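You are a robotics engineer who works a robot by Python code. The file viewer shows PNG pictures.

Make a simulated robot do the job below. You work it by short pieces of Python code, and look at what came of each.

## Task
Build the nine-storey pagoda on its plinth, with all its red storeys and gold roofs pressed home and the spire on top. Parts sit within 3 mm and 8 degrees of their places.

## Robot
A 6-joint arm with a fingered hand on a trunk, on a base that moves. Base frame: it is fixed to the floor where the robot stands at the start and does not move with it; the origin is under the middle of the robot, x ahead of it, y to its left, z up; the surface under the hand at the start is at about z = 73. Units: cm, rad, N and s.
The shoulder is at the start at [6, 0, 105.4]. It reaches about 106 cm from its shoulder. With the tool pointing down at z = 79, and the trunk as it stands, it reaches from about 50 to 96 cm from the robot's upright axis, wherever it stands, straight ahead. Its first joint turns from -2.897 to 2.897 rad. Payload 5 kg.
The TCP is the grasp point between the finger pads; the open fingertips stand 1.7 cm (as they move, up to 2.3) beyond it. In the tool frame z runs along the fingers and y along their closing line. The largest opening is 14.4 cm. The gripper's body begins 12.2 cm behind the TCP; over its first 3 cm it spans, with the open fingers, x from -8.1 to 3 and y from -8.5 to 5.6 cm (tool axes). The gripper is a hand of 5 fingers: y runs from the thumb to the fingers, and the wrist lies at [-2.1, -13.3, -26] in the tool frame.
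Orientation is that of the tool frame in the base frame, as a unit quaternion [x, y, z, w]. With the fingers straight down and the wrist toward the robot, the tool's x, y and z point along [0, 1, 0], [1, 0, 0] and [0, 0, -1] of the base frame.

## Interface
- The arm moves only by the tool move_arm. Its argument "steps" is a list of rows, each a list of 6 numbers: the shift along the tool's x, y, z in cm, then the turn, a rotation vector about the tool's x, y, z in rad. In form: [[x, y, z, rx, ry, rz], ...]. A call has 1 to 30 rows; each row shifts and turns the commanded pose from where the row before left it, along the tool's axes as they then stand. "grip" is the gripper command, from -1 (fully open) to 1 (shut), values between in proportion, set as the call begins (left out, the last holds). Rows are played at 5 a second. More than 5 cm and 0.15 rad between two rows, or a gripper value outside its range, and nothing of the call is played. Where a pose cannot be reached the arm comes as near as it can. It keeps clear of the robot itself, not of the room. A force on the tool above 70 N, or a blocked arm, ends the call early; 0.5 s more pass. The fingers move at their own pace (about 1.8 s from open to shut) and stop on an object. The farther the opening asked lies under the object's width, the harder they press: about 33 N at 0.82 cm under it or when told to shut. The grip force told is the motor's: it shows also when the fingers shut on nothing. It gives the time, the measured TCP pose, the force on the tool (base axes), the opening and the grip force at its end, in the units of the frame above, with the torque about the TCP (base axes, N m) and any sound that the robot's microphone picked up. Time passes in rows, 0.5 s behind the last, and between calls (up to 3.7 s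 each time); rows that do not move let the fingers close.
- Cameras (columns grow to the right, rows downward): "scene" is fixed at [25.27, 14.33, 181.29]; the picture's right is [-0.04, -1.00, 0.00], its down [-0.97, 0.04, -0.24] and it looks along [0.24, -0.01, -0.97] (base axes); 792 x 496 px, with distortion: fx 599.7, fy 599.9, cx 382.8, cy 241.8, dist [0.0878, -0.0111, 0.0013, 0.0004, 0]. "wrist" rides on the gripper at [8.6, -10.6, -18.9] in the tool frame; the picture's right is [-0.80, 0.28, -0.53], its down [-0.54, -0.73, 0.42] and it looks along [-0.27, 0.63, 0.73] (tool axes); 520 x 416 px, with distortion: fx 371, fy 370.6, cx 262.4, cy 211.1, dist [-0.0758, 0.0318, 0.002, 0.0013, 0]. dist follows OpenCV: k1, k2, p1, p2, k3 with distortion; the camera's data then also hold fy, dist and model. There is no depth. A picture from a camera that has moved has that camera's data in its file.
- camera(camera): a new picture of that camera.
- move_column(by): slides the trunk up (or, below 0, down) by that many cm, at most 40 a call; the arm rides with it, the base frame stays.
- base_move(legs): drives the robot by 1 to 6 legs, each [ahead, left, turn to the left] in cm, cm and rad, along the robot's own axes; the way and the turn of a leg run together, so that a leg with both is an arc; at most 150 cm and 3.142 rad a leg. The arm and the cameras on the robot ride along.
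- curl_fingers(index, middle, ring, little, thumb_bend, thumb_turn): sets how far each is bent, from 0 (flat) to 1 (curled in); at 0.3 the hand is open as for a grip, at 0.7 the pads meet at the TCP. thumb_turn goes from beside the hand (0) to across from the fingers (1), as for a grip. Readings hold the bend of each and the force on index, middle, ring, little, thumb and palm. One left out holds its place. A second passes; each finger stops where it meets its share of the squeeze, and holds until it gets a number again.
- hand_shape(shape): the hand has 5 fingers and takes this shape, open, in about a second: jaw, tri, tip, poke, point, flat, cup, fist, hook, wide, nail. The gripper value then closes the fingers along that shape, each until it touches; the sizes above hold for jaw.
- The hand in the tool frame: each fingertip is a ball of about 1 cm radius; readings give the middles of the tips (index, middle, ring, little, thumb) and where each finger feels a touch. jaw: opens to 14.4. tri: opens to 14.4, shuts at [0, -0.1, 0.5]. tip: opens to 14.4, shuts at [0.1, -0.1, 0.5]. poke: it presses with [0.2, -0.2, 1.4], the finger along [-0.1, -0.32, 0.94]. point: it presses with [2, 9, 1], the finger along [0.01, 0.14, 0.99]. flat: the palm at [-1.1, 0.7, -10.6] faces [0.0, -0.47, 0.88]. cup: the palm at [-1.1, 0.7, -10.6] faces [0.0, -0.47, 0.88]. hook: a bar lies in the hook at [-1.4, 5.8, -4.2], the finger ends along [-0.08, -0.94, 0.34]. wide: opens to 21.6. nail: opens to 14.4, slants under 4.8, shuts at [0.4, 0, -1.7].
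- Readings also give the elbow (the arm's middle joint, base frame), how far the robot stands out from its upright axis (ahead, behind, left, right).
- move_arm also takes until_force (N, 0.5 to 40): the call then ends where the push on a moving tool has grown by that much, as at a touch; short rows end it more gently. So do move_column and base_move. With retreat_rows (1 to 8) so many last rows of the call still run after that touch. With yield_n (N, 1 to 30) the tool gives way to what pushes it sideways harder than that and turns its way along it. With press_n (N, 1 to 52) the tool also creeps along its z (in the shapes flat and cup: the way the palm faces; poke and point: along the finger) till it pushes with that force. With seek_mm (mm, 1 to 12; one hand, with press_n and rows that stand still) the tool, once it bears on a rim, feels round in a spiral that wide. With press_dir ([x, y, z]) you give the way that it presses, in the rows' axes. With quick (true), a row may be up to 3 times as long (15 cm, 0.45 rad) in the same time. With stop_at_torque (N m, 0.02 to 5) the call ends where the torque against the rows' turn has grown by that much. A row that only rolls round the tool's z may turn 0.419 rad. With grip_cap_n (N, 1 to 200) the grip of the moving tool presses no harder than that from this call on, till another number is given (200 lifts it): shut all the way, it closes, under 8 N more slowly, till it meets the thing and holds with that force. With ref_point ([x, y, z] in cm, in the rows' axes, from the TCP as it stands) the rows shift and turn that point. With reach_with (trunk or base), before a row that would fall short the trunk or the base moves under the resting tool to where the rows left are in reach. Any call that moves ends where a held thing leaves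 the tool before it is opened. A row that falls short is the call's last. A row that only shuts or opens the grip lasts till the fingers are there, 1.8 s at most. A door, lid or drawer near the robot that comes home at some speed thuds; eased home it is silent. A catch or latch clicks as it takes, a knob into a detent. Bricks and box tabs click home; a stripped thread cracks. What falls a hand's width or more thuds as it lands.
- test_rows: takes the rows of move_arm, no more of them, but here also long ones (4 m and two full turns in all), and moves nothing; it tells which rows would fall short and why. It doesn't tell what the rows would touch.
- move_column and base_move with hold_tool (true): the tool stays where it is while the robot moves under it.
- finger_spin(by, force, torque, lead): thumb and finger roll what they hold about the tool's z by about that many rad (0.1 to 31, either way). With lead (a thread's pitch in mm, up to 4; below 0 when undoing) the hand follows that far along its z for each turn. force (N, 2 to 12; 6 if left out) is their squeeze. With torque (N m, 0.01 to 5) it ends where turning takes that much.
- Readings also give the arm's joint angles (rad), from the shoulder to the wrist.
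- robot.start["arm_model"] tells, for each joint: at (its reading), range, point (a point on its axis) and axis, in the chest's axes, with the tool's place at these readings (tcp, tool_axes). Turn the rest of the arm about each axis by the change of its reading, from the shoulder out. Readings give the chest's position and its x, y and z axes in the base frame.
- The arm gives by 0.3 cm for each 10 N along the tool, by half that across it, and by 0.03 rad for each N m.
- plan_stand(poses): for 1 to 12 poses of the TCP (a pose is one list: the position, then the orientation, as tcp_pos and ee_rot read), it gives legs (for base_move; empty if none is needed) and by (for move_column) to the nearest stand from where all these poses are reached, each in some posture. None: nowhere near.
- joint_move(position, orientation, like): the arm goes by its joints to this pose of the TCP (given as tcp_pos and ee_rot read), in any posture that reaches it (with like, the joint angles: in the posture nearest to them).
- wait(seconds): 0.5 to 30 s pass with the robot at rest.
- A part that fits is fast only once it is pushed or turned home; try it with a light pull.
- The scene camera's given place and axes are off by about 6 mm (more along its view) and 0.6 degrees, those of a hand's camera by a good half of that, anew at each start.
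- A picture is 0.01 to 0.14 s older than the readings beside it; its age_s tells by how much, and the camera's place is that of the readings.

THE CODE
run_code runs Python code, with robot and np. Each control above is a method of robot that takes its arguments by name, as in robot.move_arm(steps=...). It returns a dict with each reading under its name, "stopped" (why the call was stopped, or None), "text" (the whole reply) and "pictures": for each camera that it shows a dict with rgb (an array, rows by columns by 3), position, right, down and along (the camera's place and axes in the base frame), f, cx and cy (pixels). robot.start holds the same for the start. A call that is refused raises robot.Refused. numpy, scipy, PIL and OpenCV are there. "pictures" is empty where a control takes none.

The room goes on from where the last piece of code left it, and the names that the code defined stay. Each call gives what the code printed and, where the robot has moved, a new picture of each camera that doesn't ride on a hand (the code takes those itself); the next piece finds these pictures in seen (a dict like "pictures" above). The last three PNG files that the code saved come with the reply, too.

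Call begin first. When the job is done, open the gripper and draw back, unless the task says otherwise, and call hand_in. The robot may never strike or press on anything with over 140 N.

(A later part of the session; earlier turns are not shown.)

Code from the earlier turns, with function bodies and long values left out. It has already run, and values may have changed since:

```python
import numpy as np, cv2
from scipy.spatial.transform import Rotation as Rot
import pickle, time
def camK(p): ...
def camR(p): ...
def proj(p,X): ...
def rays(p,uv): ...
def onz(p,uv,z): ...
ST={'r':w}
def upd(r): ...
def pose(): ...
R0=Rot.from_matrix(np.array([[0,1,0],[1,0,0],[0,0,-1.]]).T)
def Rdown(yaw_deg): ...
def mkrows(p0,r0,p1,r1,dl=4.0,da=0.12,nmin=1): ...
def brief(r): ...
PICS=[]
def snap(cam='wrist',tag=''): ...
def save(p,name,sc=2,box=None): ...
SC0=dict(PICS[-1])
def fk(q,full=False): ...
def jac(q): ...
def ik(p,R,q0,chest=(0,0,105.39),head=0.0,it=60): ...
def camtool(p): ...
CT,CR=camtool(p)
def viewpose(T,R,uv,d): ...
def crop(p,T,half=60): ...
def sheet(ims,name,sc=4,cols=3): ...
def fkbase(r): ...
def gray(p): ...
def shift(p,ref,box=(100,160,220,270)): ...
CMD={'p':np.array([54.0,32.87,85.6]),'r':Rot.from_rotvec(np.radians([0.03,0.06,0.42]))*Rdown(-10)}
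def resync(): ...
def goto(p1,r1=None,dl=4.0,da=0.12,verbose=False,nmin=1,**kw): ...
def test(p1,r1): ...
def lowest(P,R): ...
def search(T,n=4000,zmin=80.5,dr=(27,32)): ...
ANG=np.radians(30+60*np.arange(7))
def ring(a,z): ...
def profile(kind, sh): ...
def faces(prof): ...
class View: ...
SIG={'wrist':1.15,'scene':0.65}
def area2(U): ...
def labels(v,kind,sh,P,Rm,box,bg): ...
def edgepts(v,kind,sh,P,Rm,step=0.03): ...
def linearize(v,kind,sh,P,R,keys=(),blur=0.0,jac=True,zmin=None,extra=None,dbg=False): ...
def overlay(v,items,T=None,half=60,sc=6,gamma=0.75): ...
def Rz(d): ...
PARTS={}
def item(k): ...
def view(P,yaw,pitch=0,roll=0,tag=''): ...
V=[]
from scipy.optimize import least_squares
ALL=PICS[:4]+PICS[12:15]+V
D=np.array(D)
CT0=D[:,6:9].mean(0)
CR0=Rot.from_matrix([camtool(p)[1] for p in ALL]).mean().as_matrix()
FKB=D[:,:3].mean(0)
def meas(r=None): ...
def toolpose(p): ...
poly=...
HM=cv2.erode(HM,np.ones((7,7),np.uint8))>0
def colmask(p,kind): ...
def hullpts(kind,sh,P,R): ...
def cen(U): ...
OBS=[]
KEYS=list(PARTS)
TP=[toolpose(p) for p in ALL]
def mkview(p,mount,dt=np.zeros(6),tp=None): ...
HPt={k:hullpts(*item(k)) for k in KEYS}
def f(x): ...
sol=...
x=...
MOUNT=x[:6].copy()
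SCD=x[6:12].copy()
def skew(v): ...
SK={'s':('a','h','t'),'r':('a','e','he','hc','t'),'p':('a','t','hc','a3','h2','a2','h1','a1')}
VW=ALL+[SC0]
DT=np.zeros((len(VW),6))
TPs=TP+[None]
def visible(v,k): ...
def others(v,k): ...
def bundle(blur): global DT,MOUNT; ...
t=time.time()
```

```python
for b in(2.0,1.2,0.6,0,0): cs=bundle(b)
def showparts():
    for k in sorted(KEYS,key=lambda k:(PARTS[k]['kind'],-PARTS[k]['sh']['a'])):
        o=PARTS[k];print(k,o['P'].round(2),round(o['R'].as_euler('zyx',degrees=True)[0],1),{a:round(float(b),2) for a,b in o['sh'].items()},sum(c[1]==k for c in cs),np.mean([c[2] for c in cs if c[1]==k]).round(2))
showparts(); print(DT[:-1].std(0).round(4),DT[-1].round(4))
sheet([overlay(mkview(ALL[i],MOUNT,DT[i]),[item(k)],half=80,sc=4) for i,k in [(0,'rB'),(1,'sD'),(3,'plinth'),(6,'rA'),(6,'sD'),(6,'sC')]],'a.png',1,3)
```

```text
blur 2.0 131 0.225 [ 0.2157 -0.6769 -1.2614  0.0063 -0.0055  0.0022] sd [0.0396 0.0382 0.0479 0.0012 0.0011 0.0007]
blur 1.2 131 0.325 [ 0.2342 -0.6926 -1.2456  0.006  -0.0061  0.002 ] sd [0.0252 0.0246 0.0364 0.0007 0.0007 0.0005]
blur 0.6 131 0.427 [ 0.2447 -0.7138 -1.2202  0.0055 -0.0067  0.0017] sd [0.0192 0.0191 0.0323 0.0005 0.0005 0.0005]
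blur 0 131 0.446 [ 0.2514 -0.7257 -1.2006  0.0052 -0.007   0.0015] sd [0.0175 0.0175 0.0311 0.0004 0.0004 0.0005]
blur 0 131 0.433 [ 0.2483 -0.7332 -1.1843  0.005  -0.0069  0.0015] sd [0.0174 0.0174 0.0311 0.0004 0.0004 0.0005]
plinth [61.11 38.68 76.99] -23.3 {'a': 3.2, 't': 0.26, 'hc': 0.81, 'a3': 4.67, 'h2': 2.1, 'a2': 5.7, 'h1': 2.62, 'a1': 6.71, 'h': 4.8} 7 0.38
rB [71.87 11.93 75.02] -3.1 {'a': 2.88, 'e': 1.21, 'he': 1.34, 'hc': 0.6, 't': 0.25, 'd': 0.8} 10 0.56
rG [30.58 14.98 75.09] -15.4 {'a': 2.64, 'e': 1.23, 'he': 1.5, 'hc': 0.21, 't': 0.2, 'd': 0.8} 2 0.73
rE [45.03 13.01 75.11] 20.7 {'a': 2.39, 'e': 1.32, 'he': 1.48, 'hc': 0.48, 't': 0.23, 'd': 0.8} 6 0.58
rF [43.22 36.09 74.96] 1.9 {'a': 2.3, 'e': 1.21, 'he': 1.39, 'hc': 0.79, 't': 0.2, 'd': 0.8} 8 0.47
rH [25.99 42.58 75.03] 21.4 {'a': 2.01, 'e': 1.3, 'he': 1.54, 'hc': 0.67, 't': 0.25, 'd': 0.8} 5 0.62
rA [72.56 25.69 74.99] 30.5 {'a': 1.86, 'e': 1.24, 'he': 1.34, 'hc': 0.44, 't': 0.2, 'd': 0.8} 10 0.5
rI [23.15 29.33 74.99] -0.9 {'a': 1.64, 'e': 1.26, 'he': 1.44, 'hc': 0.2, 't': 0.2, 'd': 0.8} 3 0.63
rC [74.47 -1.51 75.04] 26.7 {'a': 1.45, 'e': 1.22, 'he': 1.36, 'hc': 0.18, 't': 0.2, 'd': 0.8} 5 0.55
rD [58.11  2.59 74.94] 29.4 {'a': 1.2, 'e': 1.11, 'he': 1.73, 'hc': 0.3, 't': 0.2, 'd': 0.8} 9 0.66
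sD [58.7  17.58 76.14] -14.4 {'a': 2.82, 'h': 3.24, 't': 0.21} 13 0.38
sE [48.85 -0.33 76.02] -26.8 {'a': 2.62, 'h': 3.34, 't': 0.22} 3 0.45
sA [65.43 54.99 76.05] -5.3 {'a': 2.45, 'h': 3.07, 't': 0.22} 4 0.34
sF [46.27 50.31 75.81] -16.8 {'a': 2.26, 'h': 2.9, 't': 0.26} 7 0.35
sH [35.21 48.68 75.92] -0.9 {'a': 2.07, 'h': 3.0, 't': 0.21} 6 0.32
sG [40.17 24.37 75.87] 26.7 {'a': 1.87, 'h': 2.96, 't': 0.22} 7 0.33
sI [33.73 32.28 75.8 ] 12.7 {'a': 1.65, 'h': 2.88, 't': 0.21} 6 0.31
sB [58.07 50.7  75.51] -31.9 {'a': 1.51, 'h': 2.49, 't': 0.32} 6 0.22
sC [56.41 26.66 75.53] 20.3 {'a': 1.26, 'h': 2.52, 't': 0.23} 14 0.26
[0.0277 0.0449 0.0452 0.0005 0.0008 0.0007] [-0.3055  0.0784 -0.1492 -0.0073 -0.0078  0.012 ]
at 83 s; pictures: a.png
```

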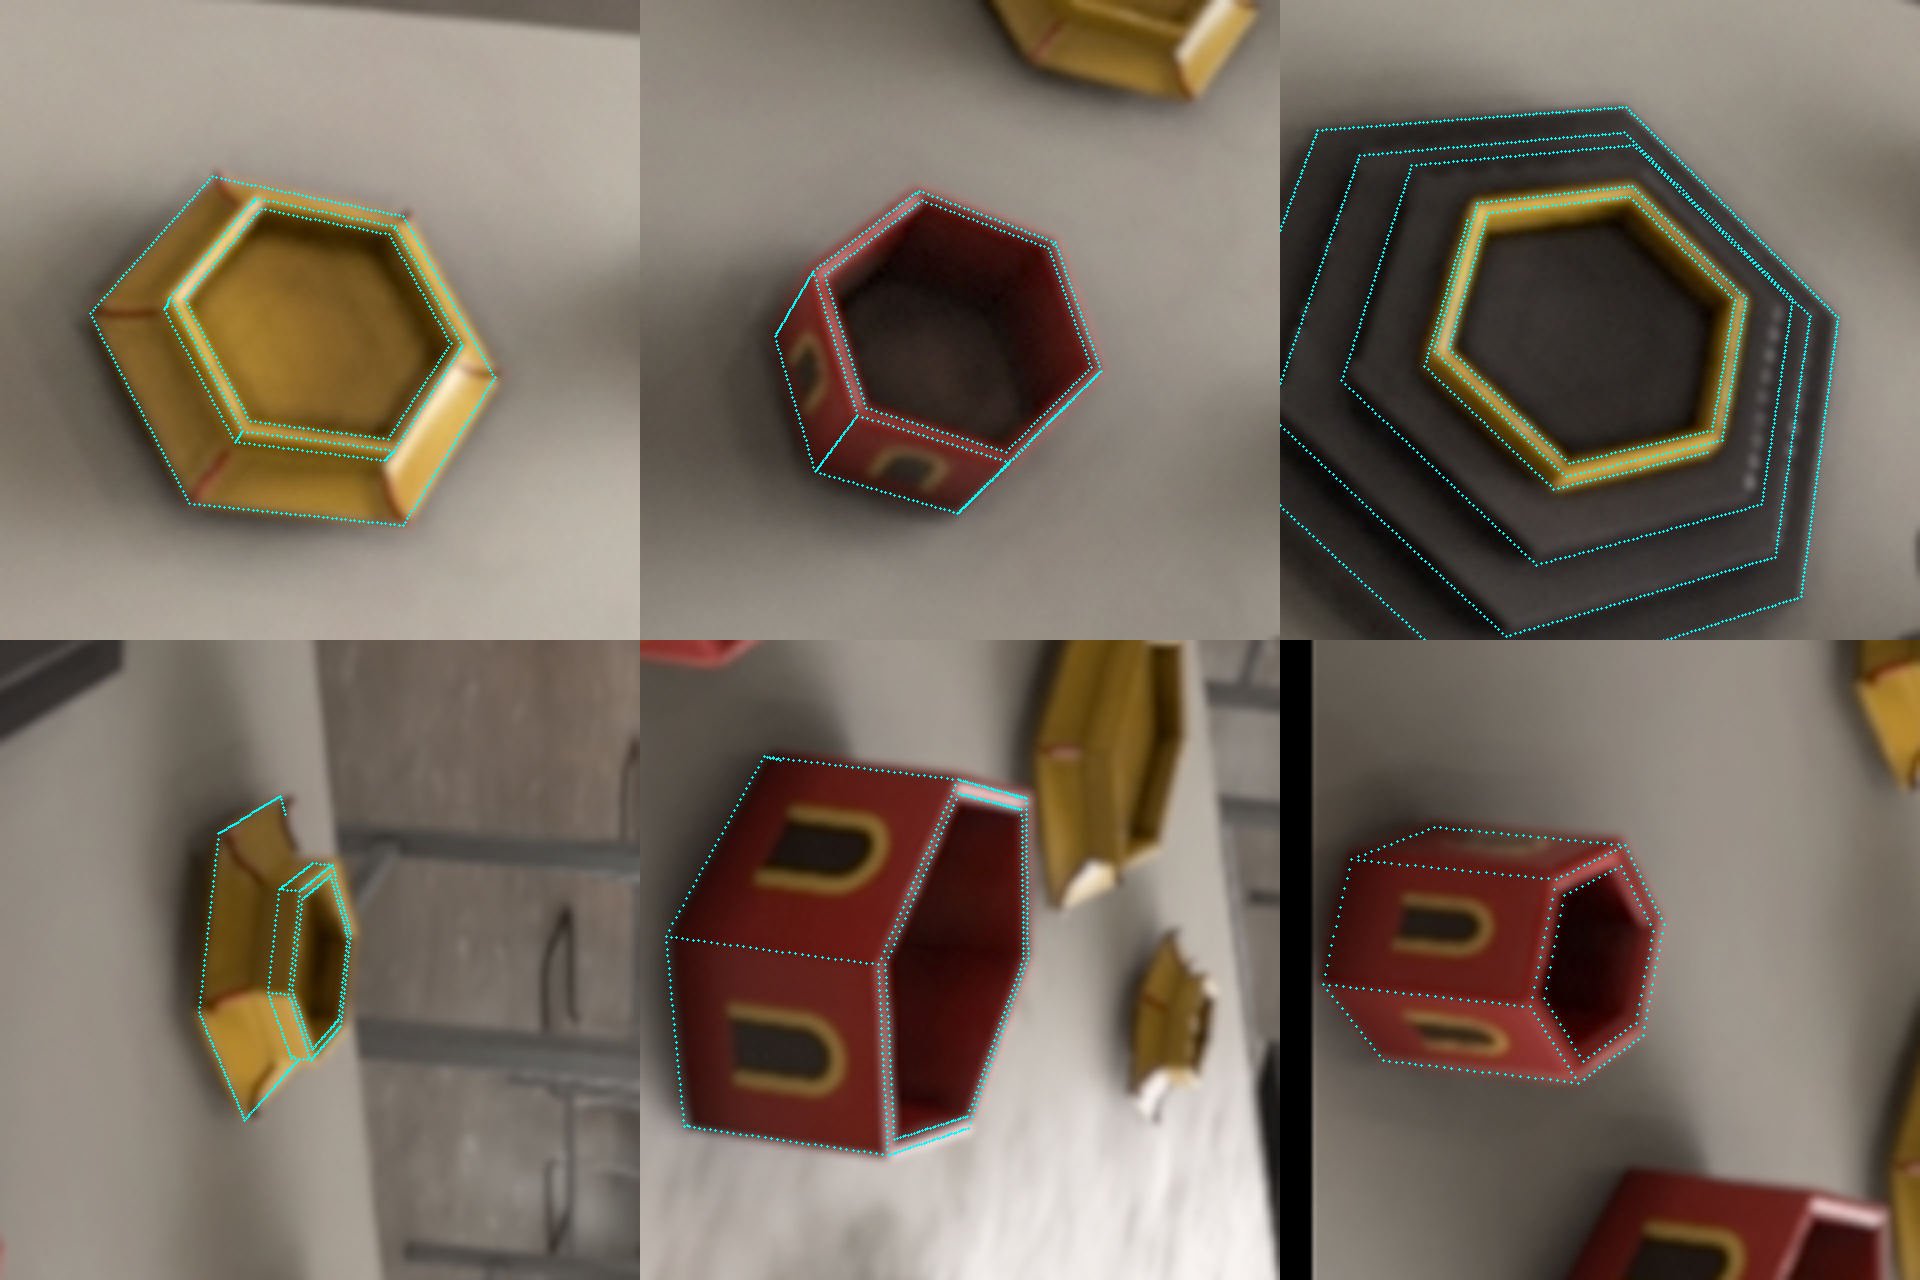

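```python
def profile(kind,sh):
    a=sh['a'];t0=sh['t0'];t=sh['t'];cd=sh['cd']
    if kind=='s':
        h=sh['h']
        outer=[(a,-h,1),(a,-h+0.5,0),(a,-0.55,0),(a,0,1),(a-t0,0,1)]
        inner=[(a-t,-h+0.05,0),(a-t,-0.9,0),(a-t,-cd,1),(a-t0,0,1)]
    elif kind=='r':
        ae=a+sh['e']
        outer=[(ae,-sh['he'],1),(a+sh['e']*0.55,-sh['he']*0.7-sh['hc']*0.3,0),(a,-sh['hc'],1),(a,0,1),(a-t0,0,1)]
        inner=[(a-t,-sh['d'],0),(a-t,-cd,1),(a-t0,0,1)]
    elif kind=='p':
        outer=[(sh['a1'],-sh['h'],0),(sh['a1'],-sh['h1'],1),(sh['a2'],-sh['h1'],0),(sh['a2'],-sh['h2'],1),(sh['a3'],-sh['h2'],0),(sh['a3'],-sh['hc'],1),(a,-sh['hc'],1),(a,0,1),(a-t0,0,1)]
        inner=[(a-t,-sh['hc'],0),(a-t,-cd,1),(a-t0,0,1)]
    return outer,inner
SO=['sD','sE','sA','sF','sH','sG','sI','sB','sC']; RO=['rB','rG','rE','rF','rH','rA','rI','rC','rD']
for i,k in enumerate(SO): PARTS[k]['sh']=dict(a=2.85-0.2*i,h=3.22-0.09*i,t0=0.1,t=0.27,cd=0.17);PARTS[k]['P'][2]=72.95+3.22-0.09*i
for i,k in enumerate(RO): PARTS[k]['sh']=dict(a=2.92-0.2*i,e=1.17,he=1.4,hc=0.75,t0=0.1,t=0.3,cd=0.2,d=0.75);PARTS[k]['P'][2]=75.05
PARTS['plinth']['sh'].update(t0=0.1,t=0.3,cd=0.2,h2=1.85,h1=2.9,h=4.05,a3=4.5,a2=5.65,a1=6.85);PARTS['plinth']['P'][2]=77.05
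def totcost(gam,sig,cam='wrist'):
    c=[]
    for i,k,_,_ in cs[::3] if cam=='wrist' else cs:
        if VW[i]['cam']!=cam: continue
        v=mkview(VW[i],MOUNT,DT[i],TPs[i]); v.mask=HM if cam=='wrist' else None; v.sig=sig
        L=linearize(v,*item(k),jac=False,extra=others(v,k))
        if L: c.append(L['rms'])
    return np.mean(c)
# edge profile on the table's far edge: shape of blur
p=ALL[3]; g=gray(p); 
from scipy.ndimage import map_coordinates
def edgeprof(p,A,B):
    g=gray(p);A=np.array(A,float);B=np.array(B,float);t=np.linspace(0,1,60)[:,None];n=np.array([-(B-A)[1],(B-A)[0]]);n/=np.linalg.norm(n)
    s_=np.arange(-9,9.01,0.25);X=(A+(B-A)*t)[:,None]+s_[None,:,None]*n
    pr=map_coordinates(g,[X[...,1],X[...,0]],order=3);out=[]
    for q in pr:
        c=np.interp(0.5,np.maximum.accumulate((q-q[:4].mean())/(q[-4:].mean()-q[:4].mean())),s_); out.append(np.interp(np.arange(-5,5.1,0.5)+c,s_,q))
    return np.mean(out,0)
print(edgeprof(ALL[3],(165,160),(215,208)).round(1))
print(edgeprof(ALL[3],(40,51),(120,87)).round(1))
print(edgeprof(SC0,(130,139),(300,110)).round(1))
ims=[]
for mt in(np.zeros(6),MOUNT):
    p=ALL[3];v=mkview(p,mt);P,R=toolpose(p);im=cv2.resize((255*(p['rgb']/255.)**0.6).astype(np.uint8),None,fx=8,fy=8,interpolation=cv2.INTER_CUBIC)
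    for tp in(p['r']['fingertips'][0],p['r']['fingertips'][4]):
        X=P+R.apply(tp);u=(v.proj(X)[0]+.5)*8;cv2.circle(im,(int(u[0]),int(u[1])),int(8*371/np.linalg.norm(X-v.pos)*0.95),(0,255,0),1)
    ims.append(im[240*8:350*8,210*8:300*8])
sheet(ims,'a.png',1,2)
```

```text
[114.3 113.  111.6 110.4 109.4 108.6 107.1 103.9  97.8  88.   75.2  60.7  47.2  37.7  33.7  33.7  35.   35.8  35.5  34.2  32.6]
[ 65.5  65.6  65.6  65.5  65.4  65.5  66.4  69.8  77.   88.2 101.7 114.8 125.4 132.3 136.1 137.5 137.9 137.8 137.7 137.7 137.6]
[ 68.3  68.3  68.3  68.1  68.1  68.4  67.8  65.1  64.   74.3  98.  121.2 130.8 129.4 126.7 126.3 126.6 126.6 126.5 126.4 126.4]
at 83 s; pictures: a.png
```

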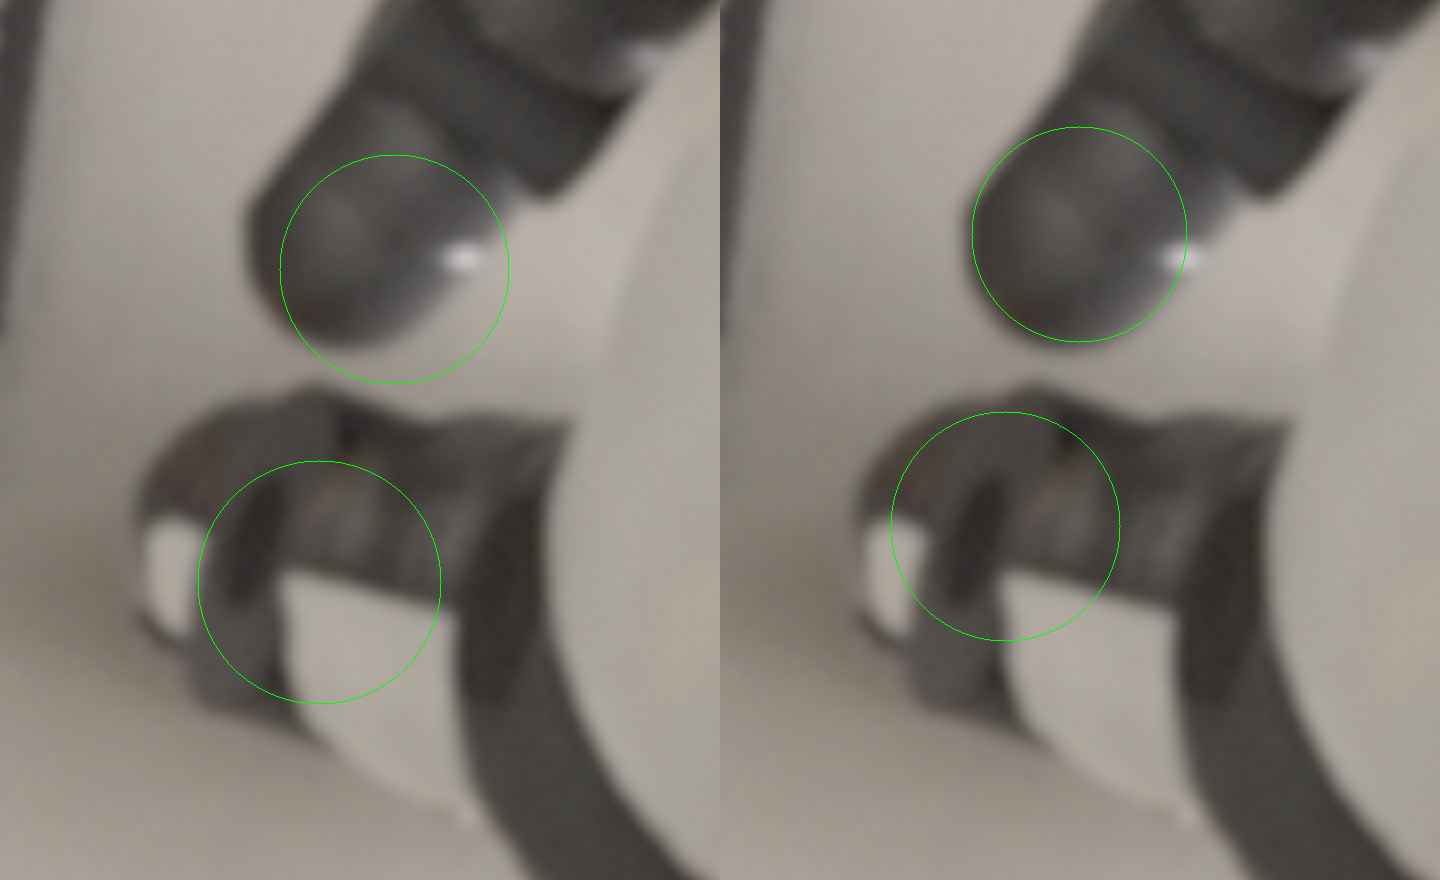

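```python
SIG['wrist']=1.05;SIG['scene']=0.5
GP=dict(zt=72.95,sa=2.85,da=0.2,sh=3.22,dh=0.09,st0=0.1,st=0.27,scd=0.17,ra=2.92,re=1.17,rde=0.,rhe=1.4,rdhe=0.,rhc=0.75,rt0=0.1,rt=0.3,rcd=0.2,rd=0.75,rh=2.1,rdh=0.,pa=3.18,pa3=4.5,ph2=1.85,pa2=5.65,ph1=2.9,pa1=6.85,ph=4.1)
GK=list(GP)
def shp(k,G):
    if k in SO: i=SO.index(k); h=G['sh']-i*G['dh']; return dict(a=G['sa']-i*G['da'],h=h,t0=G['st0'],t=G['st'],cd=G['scd']),G['zt']+h
    if k in RO: i=RO.index(k); return dict(a=G['ra']-i*G['da'],e=G['re']-i*G['rde'],he=G['rhe']-i*G['rdhe'],hc=G['rhc'],t0=G['rt0'],t=G['rt'],cd=G['rcd'],d=G['rd']),G['zt']+G['rh']-i*G['rdh']
    return dict(a=G['pa'],t0=G['rt0'],t=G['rt'],cd=G['rcd'],hc=G['rd'],a3=G['pa3'],h2=G['ph2'],a2=G['pa2'],h1=G['ph1'],a1=G['pa1'],h=G['ph']),G['zt']+G['ph']
def applyG():
    for k in KEYS: PARTS[k]['sh'],PARTS[k]['P'][2]=shp(k,GP)
def bundle2(blur):
    global MOUNT,DT
    applyG();off={};n=6+6*len(VW);og=n;n+=len(GK)
    for k in KEYS: off[k]=n;n+=3
    H=np.zeros((n,n));g=np.zeros(n);cs=[]
    for i,p in enumerate(VW):
        v=mkview(p,MOUNT,DT[i],TPs[i]); sc=p['cam']=='scene'
        if not sc: v.mask=HM; Pt,Rt=TPs[i]; Rt=Rt.as_matrix()
        for k in KEYS:
            if not visible(v,k): continue
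            o=PARTS[k];keys=list(o['sh'])
            L=linearize(v,*item(k),keys=keys,blur=blur*(0.5 if sc else 1),extra=others(v,k))
            if L is None or L['frac']<0.55: continue
            cs.append((i,k,L['cost'],L['rms']))
            B=np.zeros((6+len(keys),n)); j=off[k]
            B[0,j]=B[1,j+1]=B[5,j+2]=1
            s0,z0=shp(k,GP)
            for m,gk in enumerate(GK):
                G=dict(GP);G[gk]+=1;s1,z1=shp(k,G);B[2,og+m]=z1-z0;B[6:,og+m]=[s1[q]-s0[q] for q in keys]
            c=v.pos if sc else Pt; j=6+6*i
            B[:3,j:j+3]=-np.eye(3); B[:3,j+3:j+6]=skew(o['P']-c); B[3:6,j+3:j+6]=-np.eye(3)
            if not sc:
                B[:3,:3]=-Rt; B[:3,3:6]=skew(o['P']-v.pos)@Rt; B[3:6,3:6]=-Rt
            H+=B.T@L['H']@B*(0.4 if sc else 1); g+=B.T@L['g']*(0.4 if sc else 1)
    pr=np.full(n,4.0);x0=np.zeros(n);pr[og:og+len(GK)]=100
    pr[:3]=1/0.8**2;pr[3:6]=1/0.01**2;x0[:6]=MOUNT
    for i in range(len(VW)):
        j=6+6*i;sc=VW[i]['cam']=='scene'
        pr[j:j+3]=1/(1.0 if sc else 0.045)**2;pr[j+3:j+6]=1/(0.015 if sc else 0.0009)**2;x0[j:j+6]=DT[i]
    C=np.linalg.inv(H+np.diag(pr));d=1.4*C@(g-pr*x0)
    MOUNT=MOUNT+d[:6];DT=DT+d[6:og].reshape(-1,6)
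    for m,gk in enumerate(GK): GP[gk]+=d[og+m]
    for q in('st0','rt0'): GP[q]=max(GP[q],0.05)
    for k in KEYS:
        o=PARTS[k];j=off[k];o['P'][:2]+=d[j:j+2];o['R']=Rot.from_rotvec([0,0,d[j+2]])*o['R']
    applyG()
    print('blur',blur,len(cs),np.mean([c[2] for c in cs]).round(3),MOUNT.round(4),{a:round(float(b),3) for a,b in GP.items()})
    return cs
for b in(0.8,0,0,0): cs=bundle2(b)
```

```text
blur 0.8 132 0.315 [ 0.232  -0.7023 -1.1993  0.0056 -0.0063  0.0016] {'zt': 73.001, 'sa': 2.882, 'da': 0.199, 'sh': 3.199, 'dh': 0.088, 'st0': 0.156, 'st': 0.286, 'scd': 0.089, 'ra': 2.939, 're': 1.172, 'rde': 0.002, 'rhe': 1.398, 'rdhe': -0.001, 'rhc': 0.748, 'rt0': 0.142, 'rt': 0.262, 'rcd': 0.118, 'rd': 0.888, 'rh': 2.035, 'rdh': -0.002, 'pa': 3.204, 'pa3': 4.571, 'ph2': 1.77, 'pa2': 5.709, 'ph1': 2.788, 'pa1': 6.777, 'ph': 4.075}
blur 0 132 0.348 [ 0.2044 -0.7005 -1.2162  0.0057 -0.0059  0.001 ] {'zt': 73.024, 'sa': 2.88, 'da': 0.198, 'sh': 3.196, 'dh': 0.088, 'st0': 0.122, 'st': 0.299, 'scd': 0.072, 'ra': 2.945, 're': 1.172, 'rde': 0.003, 'rhe': 1.404, 'rdhe': -0.002, 'rhc': 0.761, 'rt0': 0.125, 'rt': 0.268, 'rcd': 0.092, 'rd': 0.902, 'rh': 2.039, 'rdh': -0.002, 'pa': 3.205, 'pa3': 4.611, 'ph2': 1.758, 'pa2': 5.728, 'ph1': 2.778, 'pa1': 6.747, 'ph': 4.086}
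blur 0 132 0.338 [ 0.1922 -0.7046 -1.2159  0.0055 -0.0056  0.0008] {'zt': 73.038, 'sa': 2.883, 'da': 0.197, 'sh': 3.171, 'dh': 0.089, 'st0': 0.123, 'st': 0.302, 'scd': 0.058, 'ra': 2.949, 're': 1.167, 'rde': 0.004, 'rhe': 1.408, 'rdhe': -0.001, 'rhc': 0.767, 'rt0': 0.121, 'rt': 0.269, 'rcd': 0.084, 'rd': 0.904, 'rh': 2.028, 'rdh': -0.002, 'pa': 3.207, 'pa3': 4.646, 'ph2': 1.768, 'pa2': 5.731, 'ph1': 2.754, 'pa1': 6.73, 'ph': 4.08}
blur 0 132 0.336 [ 0.1908 -0.7038 -1.2164  0.0055 -0.0056  0.0009] {'zt': 73.051, 'sa': 2.884, 'da': 0.197, 'sh': 3.153, 'dh': 0.088, 'st0': 0.124, 'st': 0.307, 'scd': 0.052, 'ra': 2.952, 're': 1.164, 'rde': 0.004, 'rhe': 1.412, 'rdhe': -0.0, 'rhc': 0.775, 'rt0': 0.119, 'rt': 0.268, 'rcd': 0.079, 'rd': 0.905, 'rh': 2.024, 'rdh': -0.001, 'pa': 3.211, 'pa3': 4.682, 'ph2': 1.776, 'pa2': 5.733, 'ph1': 2.753, 'pa1': 6.729, 'ph': 4.073}
at 83 s; pictures: none, as the robot has not moved
```

```python
SCD=DT[-1].copy()
showparts()
pickle.dump(dict(PARTS=PARTS,GP=GP,MOUNT=MOUNT,SCD=SCD,CT0=CT0,CR0=CR0,FKB=FKB),open('state.pkl','wb'))
def yawof(R): M=R.as_matrix(); return np.degrees(np.arctan2(M[1,0]-M[0,1],M[0,0]+M[1,1]))
def options(k,chest=(0,0,105.39),head=0):
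    o=PARTS[k];P=o['P'];rad=np.degrees(np.arctan2(P[1]-chest[1],P[0]-chest[0]));out=[]
    for j in range(-3,4):
        y=yawof(o['R'])+60*j; rel=y-rad
        if abs(rel)>115: continue
        q0=[-np.radians(rad),0.2,0,2.0,-1.2,0.9,1.7] if rel<0 else [-np.radians(rad),0.2,0,2.0,0.7,0.9,-2]
        q,e,sv=ik(P,Rdown(y),q0,chest,head)
        if e<1e-3: out.append((round(y,1),round(rel),round(q[3],2),round(q[5],2)))
    return out
for k in [x for pr in zip(SO,RO) for x in pr]: print(k,round(np.hypot(*PARTS[k]['P'][:2])),[tuple(float(z) for z in o) for o in options(k)])
```

```text
plinth [61.1  38.74 77.12] -23.2 {'a': 3.21, 't0': 0.12, 't': 0.27, 'cd': 0.08, 'hc': 0.91, 'a3': 4.68, 'h2': 1.78, 'a2': 5.73, 'h1': 2.75, 'a1': 6.73, 'h': 4.07} 7 0.32
rB [71.88 11.89 75.07] -3.7 {'a': 2.95, 'e': 1.16, 'he': 1.41, 'hc': 0.78, 't0': 0.12, 't': 0.27, 'cd': 0.08, 'd': 0.91} 10 0.45
rG [30.57 14.97 75.08] -15.7 {'a': 2.76, 'e': 1.16, 'he': 1.41, 'hc': 0.78, 't0': 0.12, 't': 0.27, 'cd': 0.08, 'd': 0.91} 2 0.58
rE [45.07 13.   75.08] 20.6 {'a': 2.56, 'e': 1.16, 'he': 1.41, 'hc': 0.78, 't0': 0.12, 't': 0.27, 'cd': 0.08, 'd': 0.91} 6 0.45
rF [43.22 36.09 75.08] 2.0 {'a': 2.36, 'e': 1.15, 'he': 1.41, 'hc': 0.78, 't0': 0.12, 't': 0.27, 'cd': 0.08, 'd': 0.91} 8 0.4
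rH [26.01 42.58 75.08] 21.2 {'a': 2.17, 'e': 1.15, 'he': 1.41, 'hc': 0.78, 't0': 0.12, 't': 0.27, 'cd': 0.08, 'd': 0.91} 5 0.45
rA [72.59 25.68 75.08] 30.0 {'a': 1.97, 'e': 1.15, 'he': 1.41, 'hc': 0.78, 't0': 0.12, 't': 0.27, 'cd': 0.08, 'd': 0.91} 10 0.39
rI [23.16 29.35 75.08] -0.9 {'a': 1.77, 'e': 1.14, 'he': 1.41, 'hc': 0.78, 't0': 0.12, 't': 0.27, 'cd': 0.08, 'd': 0.91} 3 0.49
rC [74.45 -1.54 75.08] 25.8 {'a': 1.57, 'e': 1.14, 'he': 1.41, 'hc': 0.78, 't0': 0.12, 't': 0.27, 'cd': 0.08, 'd': 0.91} 5 0.45
rD [58.09  2.66 75.08] 29.8 {'a': 1.38, 'e': 1.13, 'he': 1.41, 'hc': 0.78, 't0': 0.12, 't': 0.27, 'cd': 0.08, 'd': 0.91} 9 0.45
sD [58.7  17.62 76.2 ] -14.4 {'a': 2.88, 'h': 3.15, 't0': 0.12, 't': 0.31, 'cd': 0.05} 13 0.28
sE [48.81 -0.32 76.12] -26.8 {'a': 2.69, 'h': 3.06, 't0': 0.12, 't': 0.31, 'cd': 0.05} 3 0.35
sA [65.4  54.98 76.03] -5.5 {'a': 2.49, 'h': 2.98, 't0': 0.12, 't': 0.31, 'cd': 0.05} 4 0.28
sF [46.24 50.32 75.94] -16.8 {'a': 2.29, 'h': 2.89, 't0': 0.12, 't': 0.31, 'cd': 0.05} 7 0.29
sH [35.21 48.66 75.85] -1.1 {'a': 2.1, 'h': 2.8, 't0': 0.12, 't': 0.31, 'cd': 0.05} 6 0.28
sG [40.15 24.37 75.76] 26.7 {'a': 1.9, 'h': 2.71, 't0': 0.12, 't': 0.31, 'cd': 0.05} 7 0.27
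sI [33.7  32.29 75.68] 12.7 {'a': 1.7, 'h': 2.62, 't0': 0.12, 't': 0.31, 'cd': 0.05} 7 0.25
sB [58.04 50.72 75.59] -31.9 {'a': 1.51, 'h': 2.54, 't0': 0.12, 't': 0.31, 'cd': 0.05} 6 0.18
sC [56.42 26.7  75.5 ] 20.0 {'a': 1.31, 'h': 2.45, 't0': 0.12, 't': 0.31, 'cd': 0.05} 14 0.18
sD 61 [(-74.4, -91.0, 1.72, 1.26), (-14.4, -31.0, 2.14, 0.46), (45.6, 29.0, 2.09, 0.43), (105.6, 89.0, 1.61, 1.24)]
rB 73 [(-63.7, -73.0, 1.45, 1.13), (-3.7, -13.0, 1.8, 0.19), (56.3, 47.0, 1.54, 0.76), (116.3, 107.0, 0.76, 1.8)]
sE 49 [(-86.8, -86.0, 2.19, 1.05), (-26.8, -26.0, 2.55, 0.45), (33.2, 34.0, 2.43, 0.55), (93.2, 94.0, 2.01, 1.16)]
rG 34 [(-75.7, -102.0, 2.45, 1.09), (104.3, 78.0, 2.55, 0.89)]
sA 85 [(-5.5, -46.0, 0.98, 0.95), (54.5, 14.0, 1.14, 0.46)]
rE 47 [(-39.4, -55.0, 2.44, 0.75), (80.6, 65.0, 2.28, 0.83)]
sF 68 [(-16.8, -64.0, 1.61, 1.01), (43.2, -4.0, 1.9, 0.09), (103.2, 56.0, 1.59, 0.83)]
rF 56 [(-58.0, -98.0, 1.78, 1.3), (2.0, -38.0, 2.22, 0.58), (62.0, 22.0, 2.24, 0.35), (122.0, 82.0, 1.83, 1.06)]
sH 60 [(-1.1, -55.0, 1.95, 0.83), (58.9, 5.0, 2.15, 0.14), (118.9, 65.0, 1.81, 0.88)]
rH 50 [(-38.8, -97.0, 1.93, 1.25), (21.2, -37.0, 2.35, 0.6), (81.2, 23.0, 2.39, 0.38), (141.2, 83.0, 2.0, 1.0)]
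sG 47 [(-33.3, -65.0, 2.34, 0.87), (86.7, 55.0, 2.34, 0.72)]
rA 77 [(-90.0, -109.0, 0.58, 1.97), (-30.0, -49.0, 1.46, 0.81), (30.0, 11.0, 1.6, 0.22), (90.0, 71.0, 1.06, 1.22)]
sI 47 [(-47.3, -91.0, 2.13, 1.14), (12.7, -31.0, 2.51, 0.55), (72.7, 29.0, 2.49, 0.46), (132.7, 89.0, 2.09, 1.05)]
rI 37 [(-60.9, -113.0, 2.22, 1.23), (119.1, 67.0, 2.5, 0.79)]
sB 77 [(-31.9, -73.0, 1.14, 1.28), (28.1, -13.0, 1.58, 0.28), (88.1, 47.0, 1.3, 0.8)]
rC 74 [(-94.2, -93.0, 1.15, 1.47), (-34.2, -33.0, 1.7, 0.49), (25.8, 27.0, 1.63, 0.47), (85.8, 87.0, 0.96, 1.49)]
sC 62 [(-40.0, -65.0, 1.88, 0.93), (20.0, -5.0, 2.14, 0.16), (80.0, 55.0, 1.86, 0.77), (140.0, 115.0, 1.32, 1.58)]
rD 58 [(-90.2, -93.0, 1.84, 1.2), (-30.2, -33.0, 2.25, 0.47), (29.8, 27.0, 2.19, 0.44), (89.8, 87.0, 1.74, 1.18)]
at 83 s; pictures: none, as the robot has not moved
```

```python
src2=r'''
def handmask(v,p):
    P,R=toolpose(p); tips=np.array(p['r']['fingertips'])
    m=np.zeros((416,520),np.uint8)
    shell=np.array([(545,655),(560,590),(620,490),(700,430),(745,410),(700,330),(700,240),(770,215),(860,235),(1040,335),(1040,832),(950,832),(855,665),(780,690),(640,800),(545,790)])//2
    cv2.fillPoly(m,[shell],1)
    th=tips[4]; sph=[(th,1.3),(th+[0.15,-0.8,-2.2],1.3),(th*[1,0.6,1]+[0.2,-2.6,-5],1.5)]
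    U=[]
    for c,r_ in sph:
        X=P+R.apply(c);u=v.proj(X)[0];rr=r_*371/np.linalg.norm(X-v.pos);t=np.linspace(0,6.28,24);U.append(u+rr*np.c_[np.cos(t),np.sin(t)])
    cv2.fillConvexPoly(m,cv2.convexHull(np.concatenate(U).astype(np.int32)),1)
    return cv2.dilate(m,np.ones((5,5),np.uint8))==0
def wview(p):
    v=mkview(p,MOUNT); v.mask=handmask(v,p); return v
def fitpose(views,kind,sh,P,R,sd,blurs=(2.5,1.5,0.8,0,0,0),zmin=None,extras=None):
    # sd: prior sigma of x,y,z (cm), rx,ry,rz (deg), world axes
    if not isinstance(views,list): views=[views]
    pr=1/np.r_[sd[:3],np.radians(sd[3:])]**2; x=np.zeros(6); P0,R0_=np.array(P,float),R
    for b in blurs:
        H=np.diag(pr);g=-pr*x;cs=[]
        for i,v in enumerate(views):
            L=linearize(v,kind,sh,P0+x[:3],Rot.from_rotvec(x[3:])*R0_,blur=b,zmin=zmin,extra=None if extras is None else extras[i])
            if L is None: continue
            H=H+L['H'];g=g+L['g'];cs.append((round(L['cost'],2),round(L['frac'],2)))
        x=x+1.25*np.linalg.solve(H,g)
    s=np.sqrt(np.diag(np.linalg.inv(H)))
    return P0+x[:3],Rot.from_rotvec(x[3:])*R0_,dict(cost=[tuple(map(float,c)) for c in cs],sd=np.r_[s[:3],np.degrees(s[3:])].round(2),d=np.r_[x[:3],np.degrees(x[3:])].round(2))
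def tilt(R): z=R.as_matrix()[:,2]; return np.degrees(z[:2]).round(2)
def showmask(v,im_items,T=None,half=70,sc=5):
    p2=dict(v.p); im=v.p['rgb'].copy()
    if v.mask is not None:
        e=cv2.morphologyEx(v.mask.astype(np.uint8),cv2.MORPH_GRADIENT,np.ones((2,2),np.uint8))>0; im[e]=(im[e]*0.5+[0,0,120]).astype(np.uint8)
    p2['rgb']=im; return overlay(View(p2,v.pos,v.R),im_items,T,half,sc)
def gripfor(wd): return float(np.clip(1-2*wd/14.4,-1,1))
Z6=[0.]*6
def touches(r): return [l for l in r['text'].split('\n') if 'touch' in l or 'sound' in l or 'heard' in l or 'click' in l]
'''
open('fit2.py','w').write(src2); exec(src2)
goto([56,16,103],Rdown(30)); goto([58.7,17.6,100],Rdown(-14.4))
upd(robot.hand_shape(shape='tri'))
k='sD';o=PARTS[k]
goto(np.r_[o['P'][:2],o['P'][2]+5],Rdown(-14.4),grip=gripfor(2*o['sh']['a']+2.2),verbose=True)
p=snap();v=wview(p)
P,R,inf=fitpose(v,*item(k),sd=[.5,.5,.05,.1,.1,5]);print(P,yawof(R),inf,p['r']['fingertips'])
sheet([showmask(v,[(o['kind'],o['sh'],P,R)],half=110,sc=4)],'a.png',1)
```

```text
tcp [58.67, 17.4, 81.36] q [0.792, 0.611, 0.0, -0.001] F [0.5, 0.5, 0.3] T [-0.01, 0.01, -0.01] w 7.85 ff [0.0, 0.1, 0.1, 0.0, 0.0, 0.0] stop None
  err [-0.01 -0.2   0.17] [ 0.09  0.08 -0.28] q [-0.443, 0.332, 0.0, 2.152, -1.382, 0.482, 1.703]
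[58.66253357 17.58610125 76.22376036] -14.600594089141822 {'cost': [(0.24, 0.82)], 'sd': array([0.02, 0.02, 0.04, 0.1 , 0.1 , 0.2 ]), 'd': array([-0.04, -0.03,  0.02, -0.02, -0.01, -0.17])} [[1.2, 4.92, 0.59], [-1.36, 4.96, 0.6], [-3.54, -1.0, -7.9], [-5.24, -1.19, -8.85], [0.05, -4.89, 0.38]]
at 89 s; pictures: scene, a.png
```

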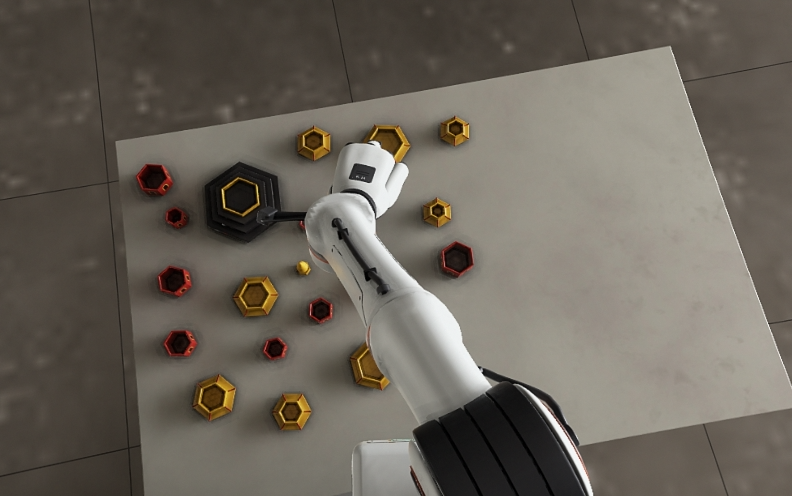

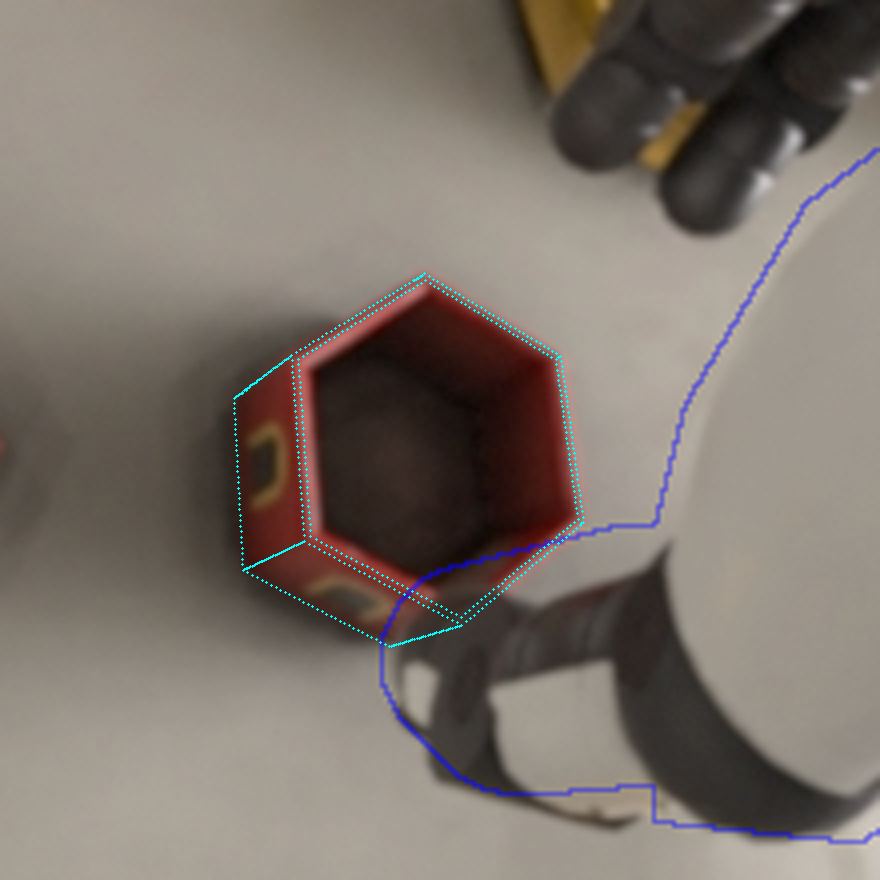

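```python
def settle(P,R,n=2,tol=0.06,tola=0.2,gain=0.85):
    for i in range(n):
        Pm,Rm=meas(); e=np.array(P)-Pm; a=(R*Rm.inv()).as_rotvec()
        if np.linalg.norm(e)<tol*1.5 and np.degrees(np.linalg.norm(a))<tola: break
        goto(CMD['p']+gain*e,Rot.from_rotvec(gain*a)*CMD['r'])
    Pm,Rm=meas(); return (Pm-P).round(2),np.degrees((Rm*R.inv()).as_rotvec()).round(2)
G=np.array([58.68,17.60,76.2-0.6]);RG=Rdown(-14.5)
r=goto(G,RG,dl=1.0,until_force=4,verbose=True)
print(settle(G,RG)); p0=snap()
r=upd(robot.move_arm(steps=[Z6],grip=1,grip_cap_n=20)); print(r['text']); p1=snap()
```

```text
tcp [58.67, 17.58, 75.69] q [0.792, 0.611, 0.001, -0.001] F [-1.0, 0.5, -0.2] T [0.0, 0.01, 0.0] w 7.84 ff [0.0, 0.0, 0.1, 0.0, 0.0, 0.0] stop None
  err [-0.   -0.06  0.07] [ 0.16  0.   -0.23] q [-0.445, 0.466, 0.0, 2.149, -1.679, 0.459, 2.042]
(array([ 0.03, -0.04, -0.03]), array([-0.44,  0.06,  0.31]))
clock: 94.3
tcp_pos: [58.73, 17.56, 75.6]
ee_rot: [0.789, 0.614, -0.003, 0.003]
force: [0.4, -0.1, -1.0]
mean force: [-0.11, 0.16, 0.2]
torque: [0.02, 0.02, 0.03]
width: 5.23
finger_force: 19.8
shape: tri
bend: [0.56, 0.56, 0.96, 0.97, 0.55, 1.0]
finger forces: [6.9, 6.9, 0.0, 0.1, 13.8, 0.0]
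fingertips: [[1.19, 3.46, 0.59], [-1.2, 3.45, 0.59], [-3.5, -0.93, -8.19], [-5.11, -1.12, -9.03], [0.0, -3.87, 0.38]]
touch: [[1.26, 2.79, 0.62], [-1.14, 2.85, 0.61], -, -, [0.06, -2.96, 0.42]]
joint angles: [-0.449, 0.468, 0.0, 2.145, -1.674, 0.464, 2.023]
elbow: [23.47, 8.28, 135.4]
joints allow a turn about the tool's z of: [3.142, -0.349]
trunk travel left (down, up): [-46.3, 12.7]
robot x, y, heading: [0.16, -0.03, -0.001]
stands out: [67.2, 31.9, 31.9, 31.9]
chest position: [0.07, 0.06, 105.3]
chest axes: [[1.0, 0.0, -0.001], [0.0, 1.0, -0.001], [0.001, 0.001, 1.0]]
at 94 s; pictures: scene
```

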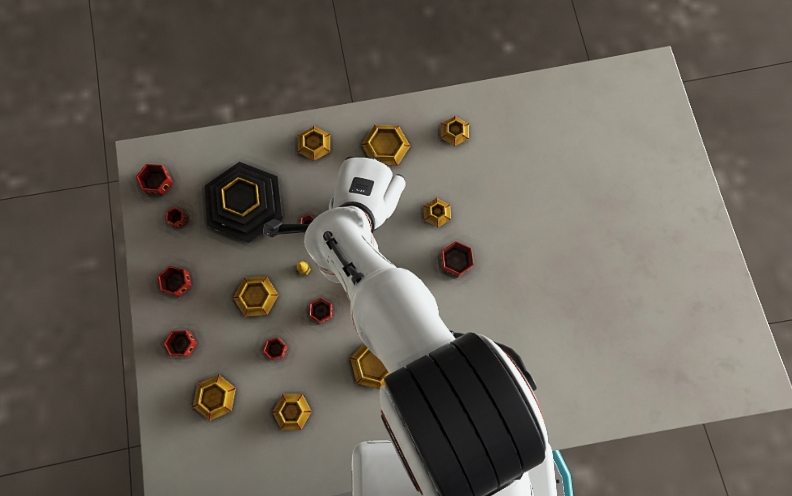

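```python
def inhand(k,Ph,Rh,p=None,sd=(.3,.3,.15,2,2,3),show=True,blurs=(1.5,0.8,0,0,0)):
    p=p or snap(); v=wview(p); Pt,Rt=toolpose(p); o=PARTS[k]
    P,R,inf=fitpose(v,o['kind'],o['sh'],Pt+Rt.apply(Ph),Rt*Rh,sd=list(sd),blurs=blurs)
    Ph,Rh=Rt.inv().apply(P-Pt),Rt.inv()*R
    print('inhand',Ph.round(2),'rot',np.degrees((Rh*RH0.inv()).as_rotvec()).round(1),inf)
    return Ph,Rh,showmask(v,[(o['kind'],o['sh'],P,R)],half=80,sc=4)
RH0=R0.inv()
ims=[]
for pp in(p0,p1):
    Ph,Rh,im=inhand('sD',np.array([0,0,-0.6]),RH0,pp);ims.append(im)
goto(CMD['p']+[0,0,2],dl=0.7); goto(CMD['p']+[0,0,5],verbose=True)
Ph,Rh,im=inhand('sD',Ph,Rh);ims.append(im); print(touches(ST['r']))
sheet(ims,'a.png',1)
```

```text
inhand [-0.01  0.06 -0.5 ] rot [0.5 0.3 0.1] {'cost': [(0.34, 0.69)], 'sd': array([0.03, 0.03, 0.05, 0.35, 0.35, 0.2 ]), 'd': array([ 0.06, -0.03, -0.1 ,  0.42,  0.42, -0.09])}
inhand [-0.04  0.02 -0.44] rot [ 0.2  0.5 -0.1] {'cost': [(0.43, 0.6)], 'sd': array([0.03, 0.02, 0.05, 0.3 , 0.38, 0.21]), 'd': array([ 0.01, -0.05, -0.16,  0.52,  0.08,  0.05])}
tcp [58.62, 17.67, 82.7] q [0.789, 0.614, -0.002, 0.004] F [0.3, -0.6, -0.4] T [-0.02, -0.03, 0.02] w 5.24 ff [9.9, 9.9, 0.0, 0.0, 20.0, 0.0] stop None
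  err [-0.06 -0.05  0.09] [-0.25 -0.06 -0.06] q [-0.452, 0.302, 0.0, 2.15, -1.328, 0.504, 1.625]
inhand [ 0.07 -0.18 -0.63] rot [-1.2 -0.   0.2] {'cost': [(0.28, 0.6)], 'sd': array([0.02, 0.02, 0.03, 0.19, 0.27, 0.18]), 'd': array([-0.17,  0.15,  0.19, -0.86, -1.28, -0.29])}
['touch: [[1.36, 2.88, 0.48], [-1.32, 2.71, 0.48], -, -, [0.06, -2.99, 0.36]]']
at 96 s; pictures: scene, a.png
```

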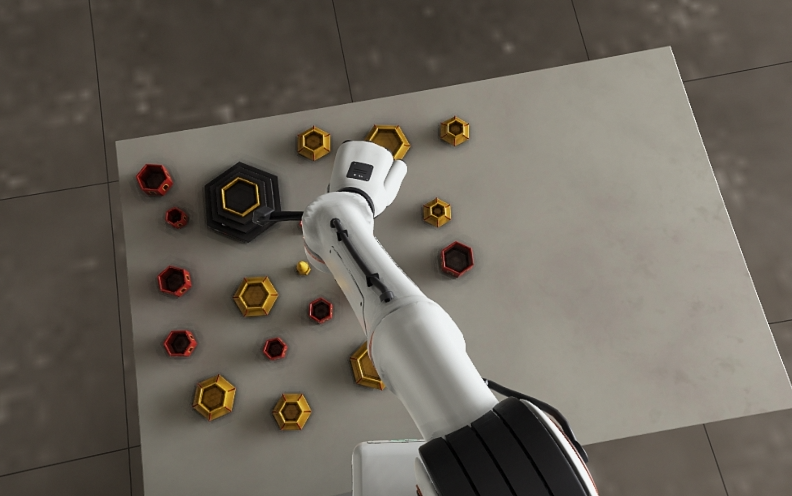

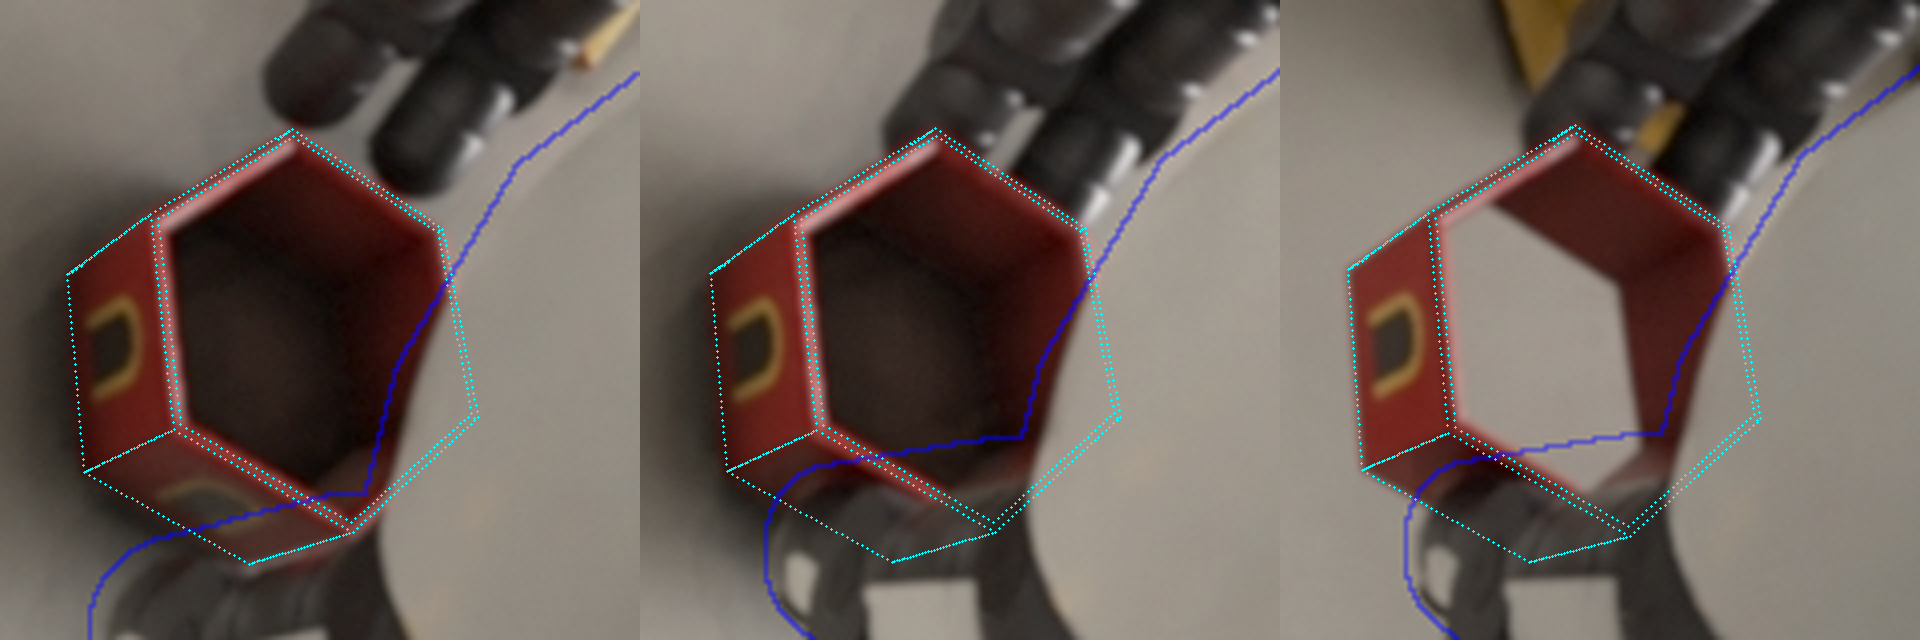

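```python
_edge0=edgepts
def edgepts(v,kind,sh,P,Rm,step=0.03):
    X=_edge0(v,kind,sh,P,Rm,step)
    if kind=='s' and sh.get('air',0):
        a=sh['a']-sh['t'];A=ring(a,-sh['h']+0.05);t=np.linspace(0,1,int(a*1.15/step))[:,None,None];Y=(A[:6]*(1-t)+A[1:]*t).reshape(-1,3)
        c=Rm.T@(v.pos-P);Z=Y+(c-Y)*(-Y[:,2]/(c[2]-Y[:,2]))[:,None];N=np.stack([np.cos(ANG[:3]+np.pi/6),np.sin(ANG[:3]+np.pi/6)],1)
        X=np.r_[X,Y[np.abs(Z[:,:2]@N.T).max(1)<a]]
    return X
def hullmask(v,kind,sh,P,R,dil=5):
    m=np.zeros(v.img.shape[:2],np.uint8)
    X=np.concatenate([ring(a,z)[:6] for a,z,_ in profile(kind,sh)[0]])@R.as_matrix().T+P
    cv2.fillConvexPoly(m,cv2.convexHull(v.proj(X).round().astype(np.int32)),1)
    return cv2.dilate(m,np.ones((dil,dil),np.uint8))==0
PARTS['sD']['sh']['air']=1
TOP='plinth'; YAW=-23.2
T=PARTS[TOP]['P'].copy(); RT=Rdown(YAW)
goto([59,18,87],RT); goto(np.r_[T[:2],87],RT)
goto(np.r_[T[:2],T[2]+2.6+4],RT,verbose=True)
def both(k,Ph,Rh,top,sdh=(.15,.15,.1,1.5,1.5,2),sdt=(.3,.3,.04,.1,.1,1)):
    p=snap(); Ph,Rh,im=inhand(k,Ph,Rh,p,sd=sdh); v=wview(p);Pt,Rt=toolpose(p);o=PARTS[k];t=PARTS[top]
    held=(o['kind'],o['sh'],Pt+Rt.apply(Ph),Rt*Rh)
    P,R,inf=fitpose(v,*item(top),sd=list(sdt),extras=[hullmask(v,*held)],blurs=(1.5,0.8,0,0,0))
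    print('top',P.round(2),round(yawof(R),1),inf)
    hb=o['sh']['h'] if o['kind']=='s' else 2.02
    B=held[2]+held[3].apply([0,0,-hb]); print('bottom-top',(B-P).round(2),'yaw diff',round((yawof(held[3])-yawof(R)+30)%60-30,1),'tilt',tilt(held[3]))
    return Ph,Rh,P,R,showmask(v,[held,(t['kind'],t['sh'],P,R)],T=(B+P)/2,half=110,sc=4)
Ph,Rh,Pt_,Rt_,im=both('sD',Ph,Rh,TOP); sheet([im],'a.png',1); print(touches(ST['r']))
```

```text
tcp [61.22, 38.84, 83.77] q [0.835, 0.551, -0.001, 0.0] F [-0.4, 0.0, 0.2] T [0.01, 0.01, 0.01] w 5.18 ff [9.9, 9.9, 0.1, 0.0, 19.8, 0.1] stop None
  err [0.09 0.04 0.12] [0.   0.04 0.04] q [-0.784, 0.634, 0.0, 1.581, -1.101, 0.991, 1.473]
inhand [ 0.12 -0.26 -0.79] rot [ 0.1 -0.9  0.8] {'cost': [(0.62, 0.62)], 'sd': array([0.02, 0.02, 0.04, 0.17, 0.25, 0.17]), 'd': array([-0.05,  0.08,  0.16, -0.24,  1.54, -0.6 ])}
top [61.11 38.83 77.13] -23.1 {'cost': [(0.27, 0.66)], 'sd': array([0.01, 0.01, 0.02, 0.09, 0.08, 0.11]), 'd': array([ 0.  ,  0.08,  0.01, -0.01, -0.03,  0.15])}
bottom-top [-0.14  0.1   4.33] yaw diff -0.9 tilt [0.46 0.76]
['touch: [[1.16, 2.79, 0.42], [-1.25, 2.76, 0.5], -, -, [0.01, -2.95, 0.4]]']
at 99 s; pictures: scene, a.png
```

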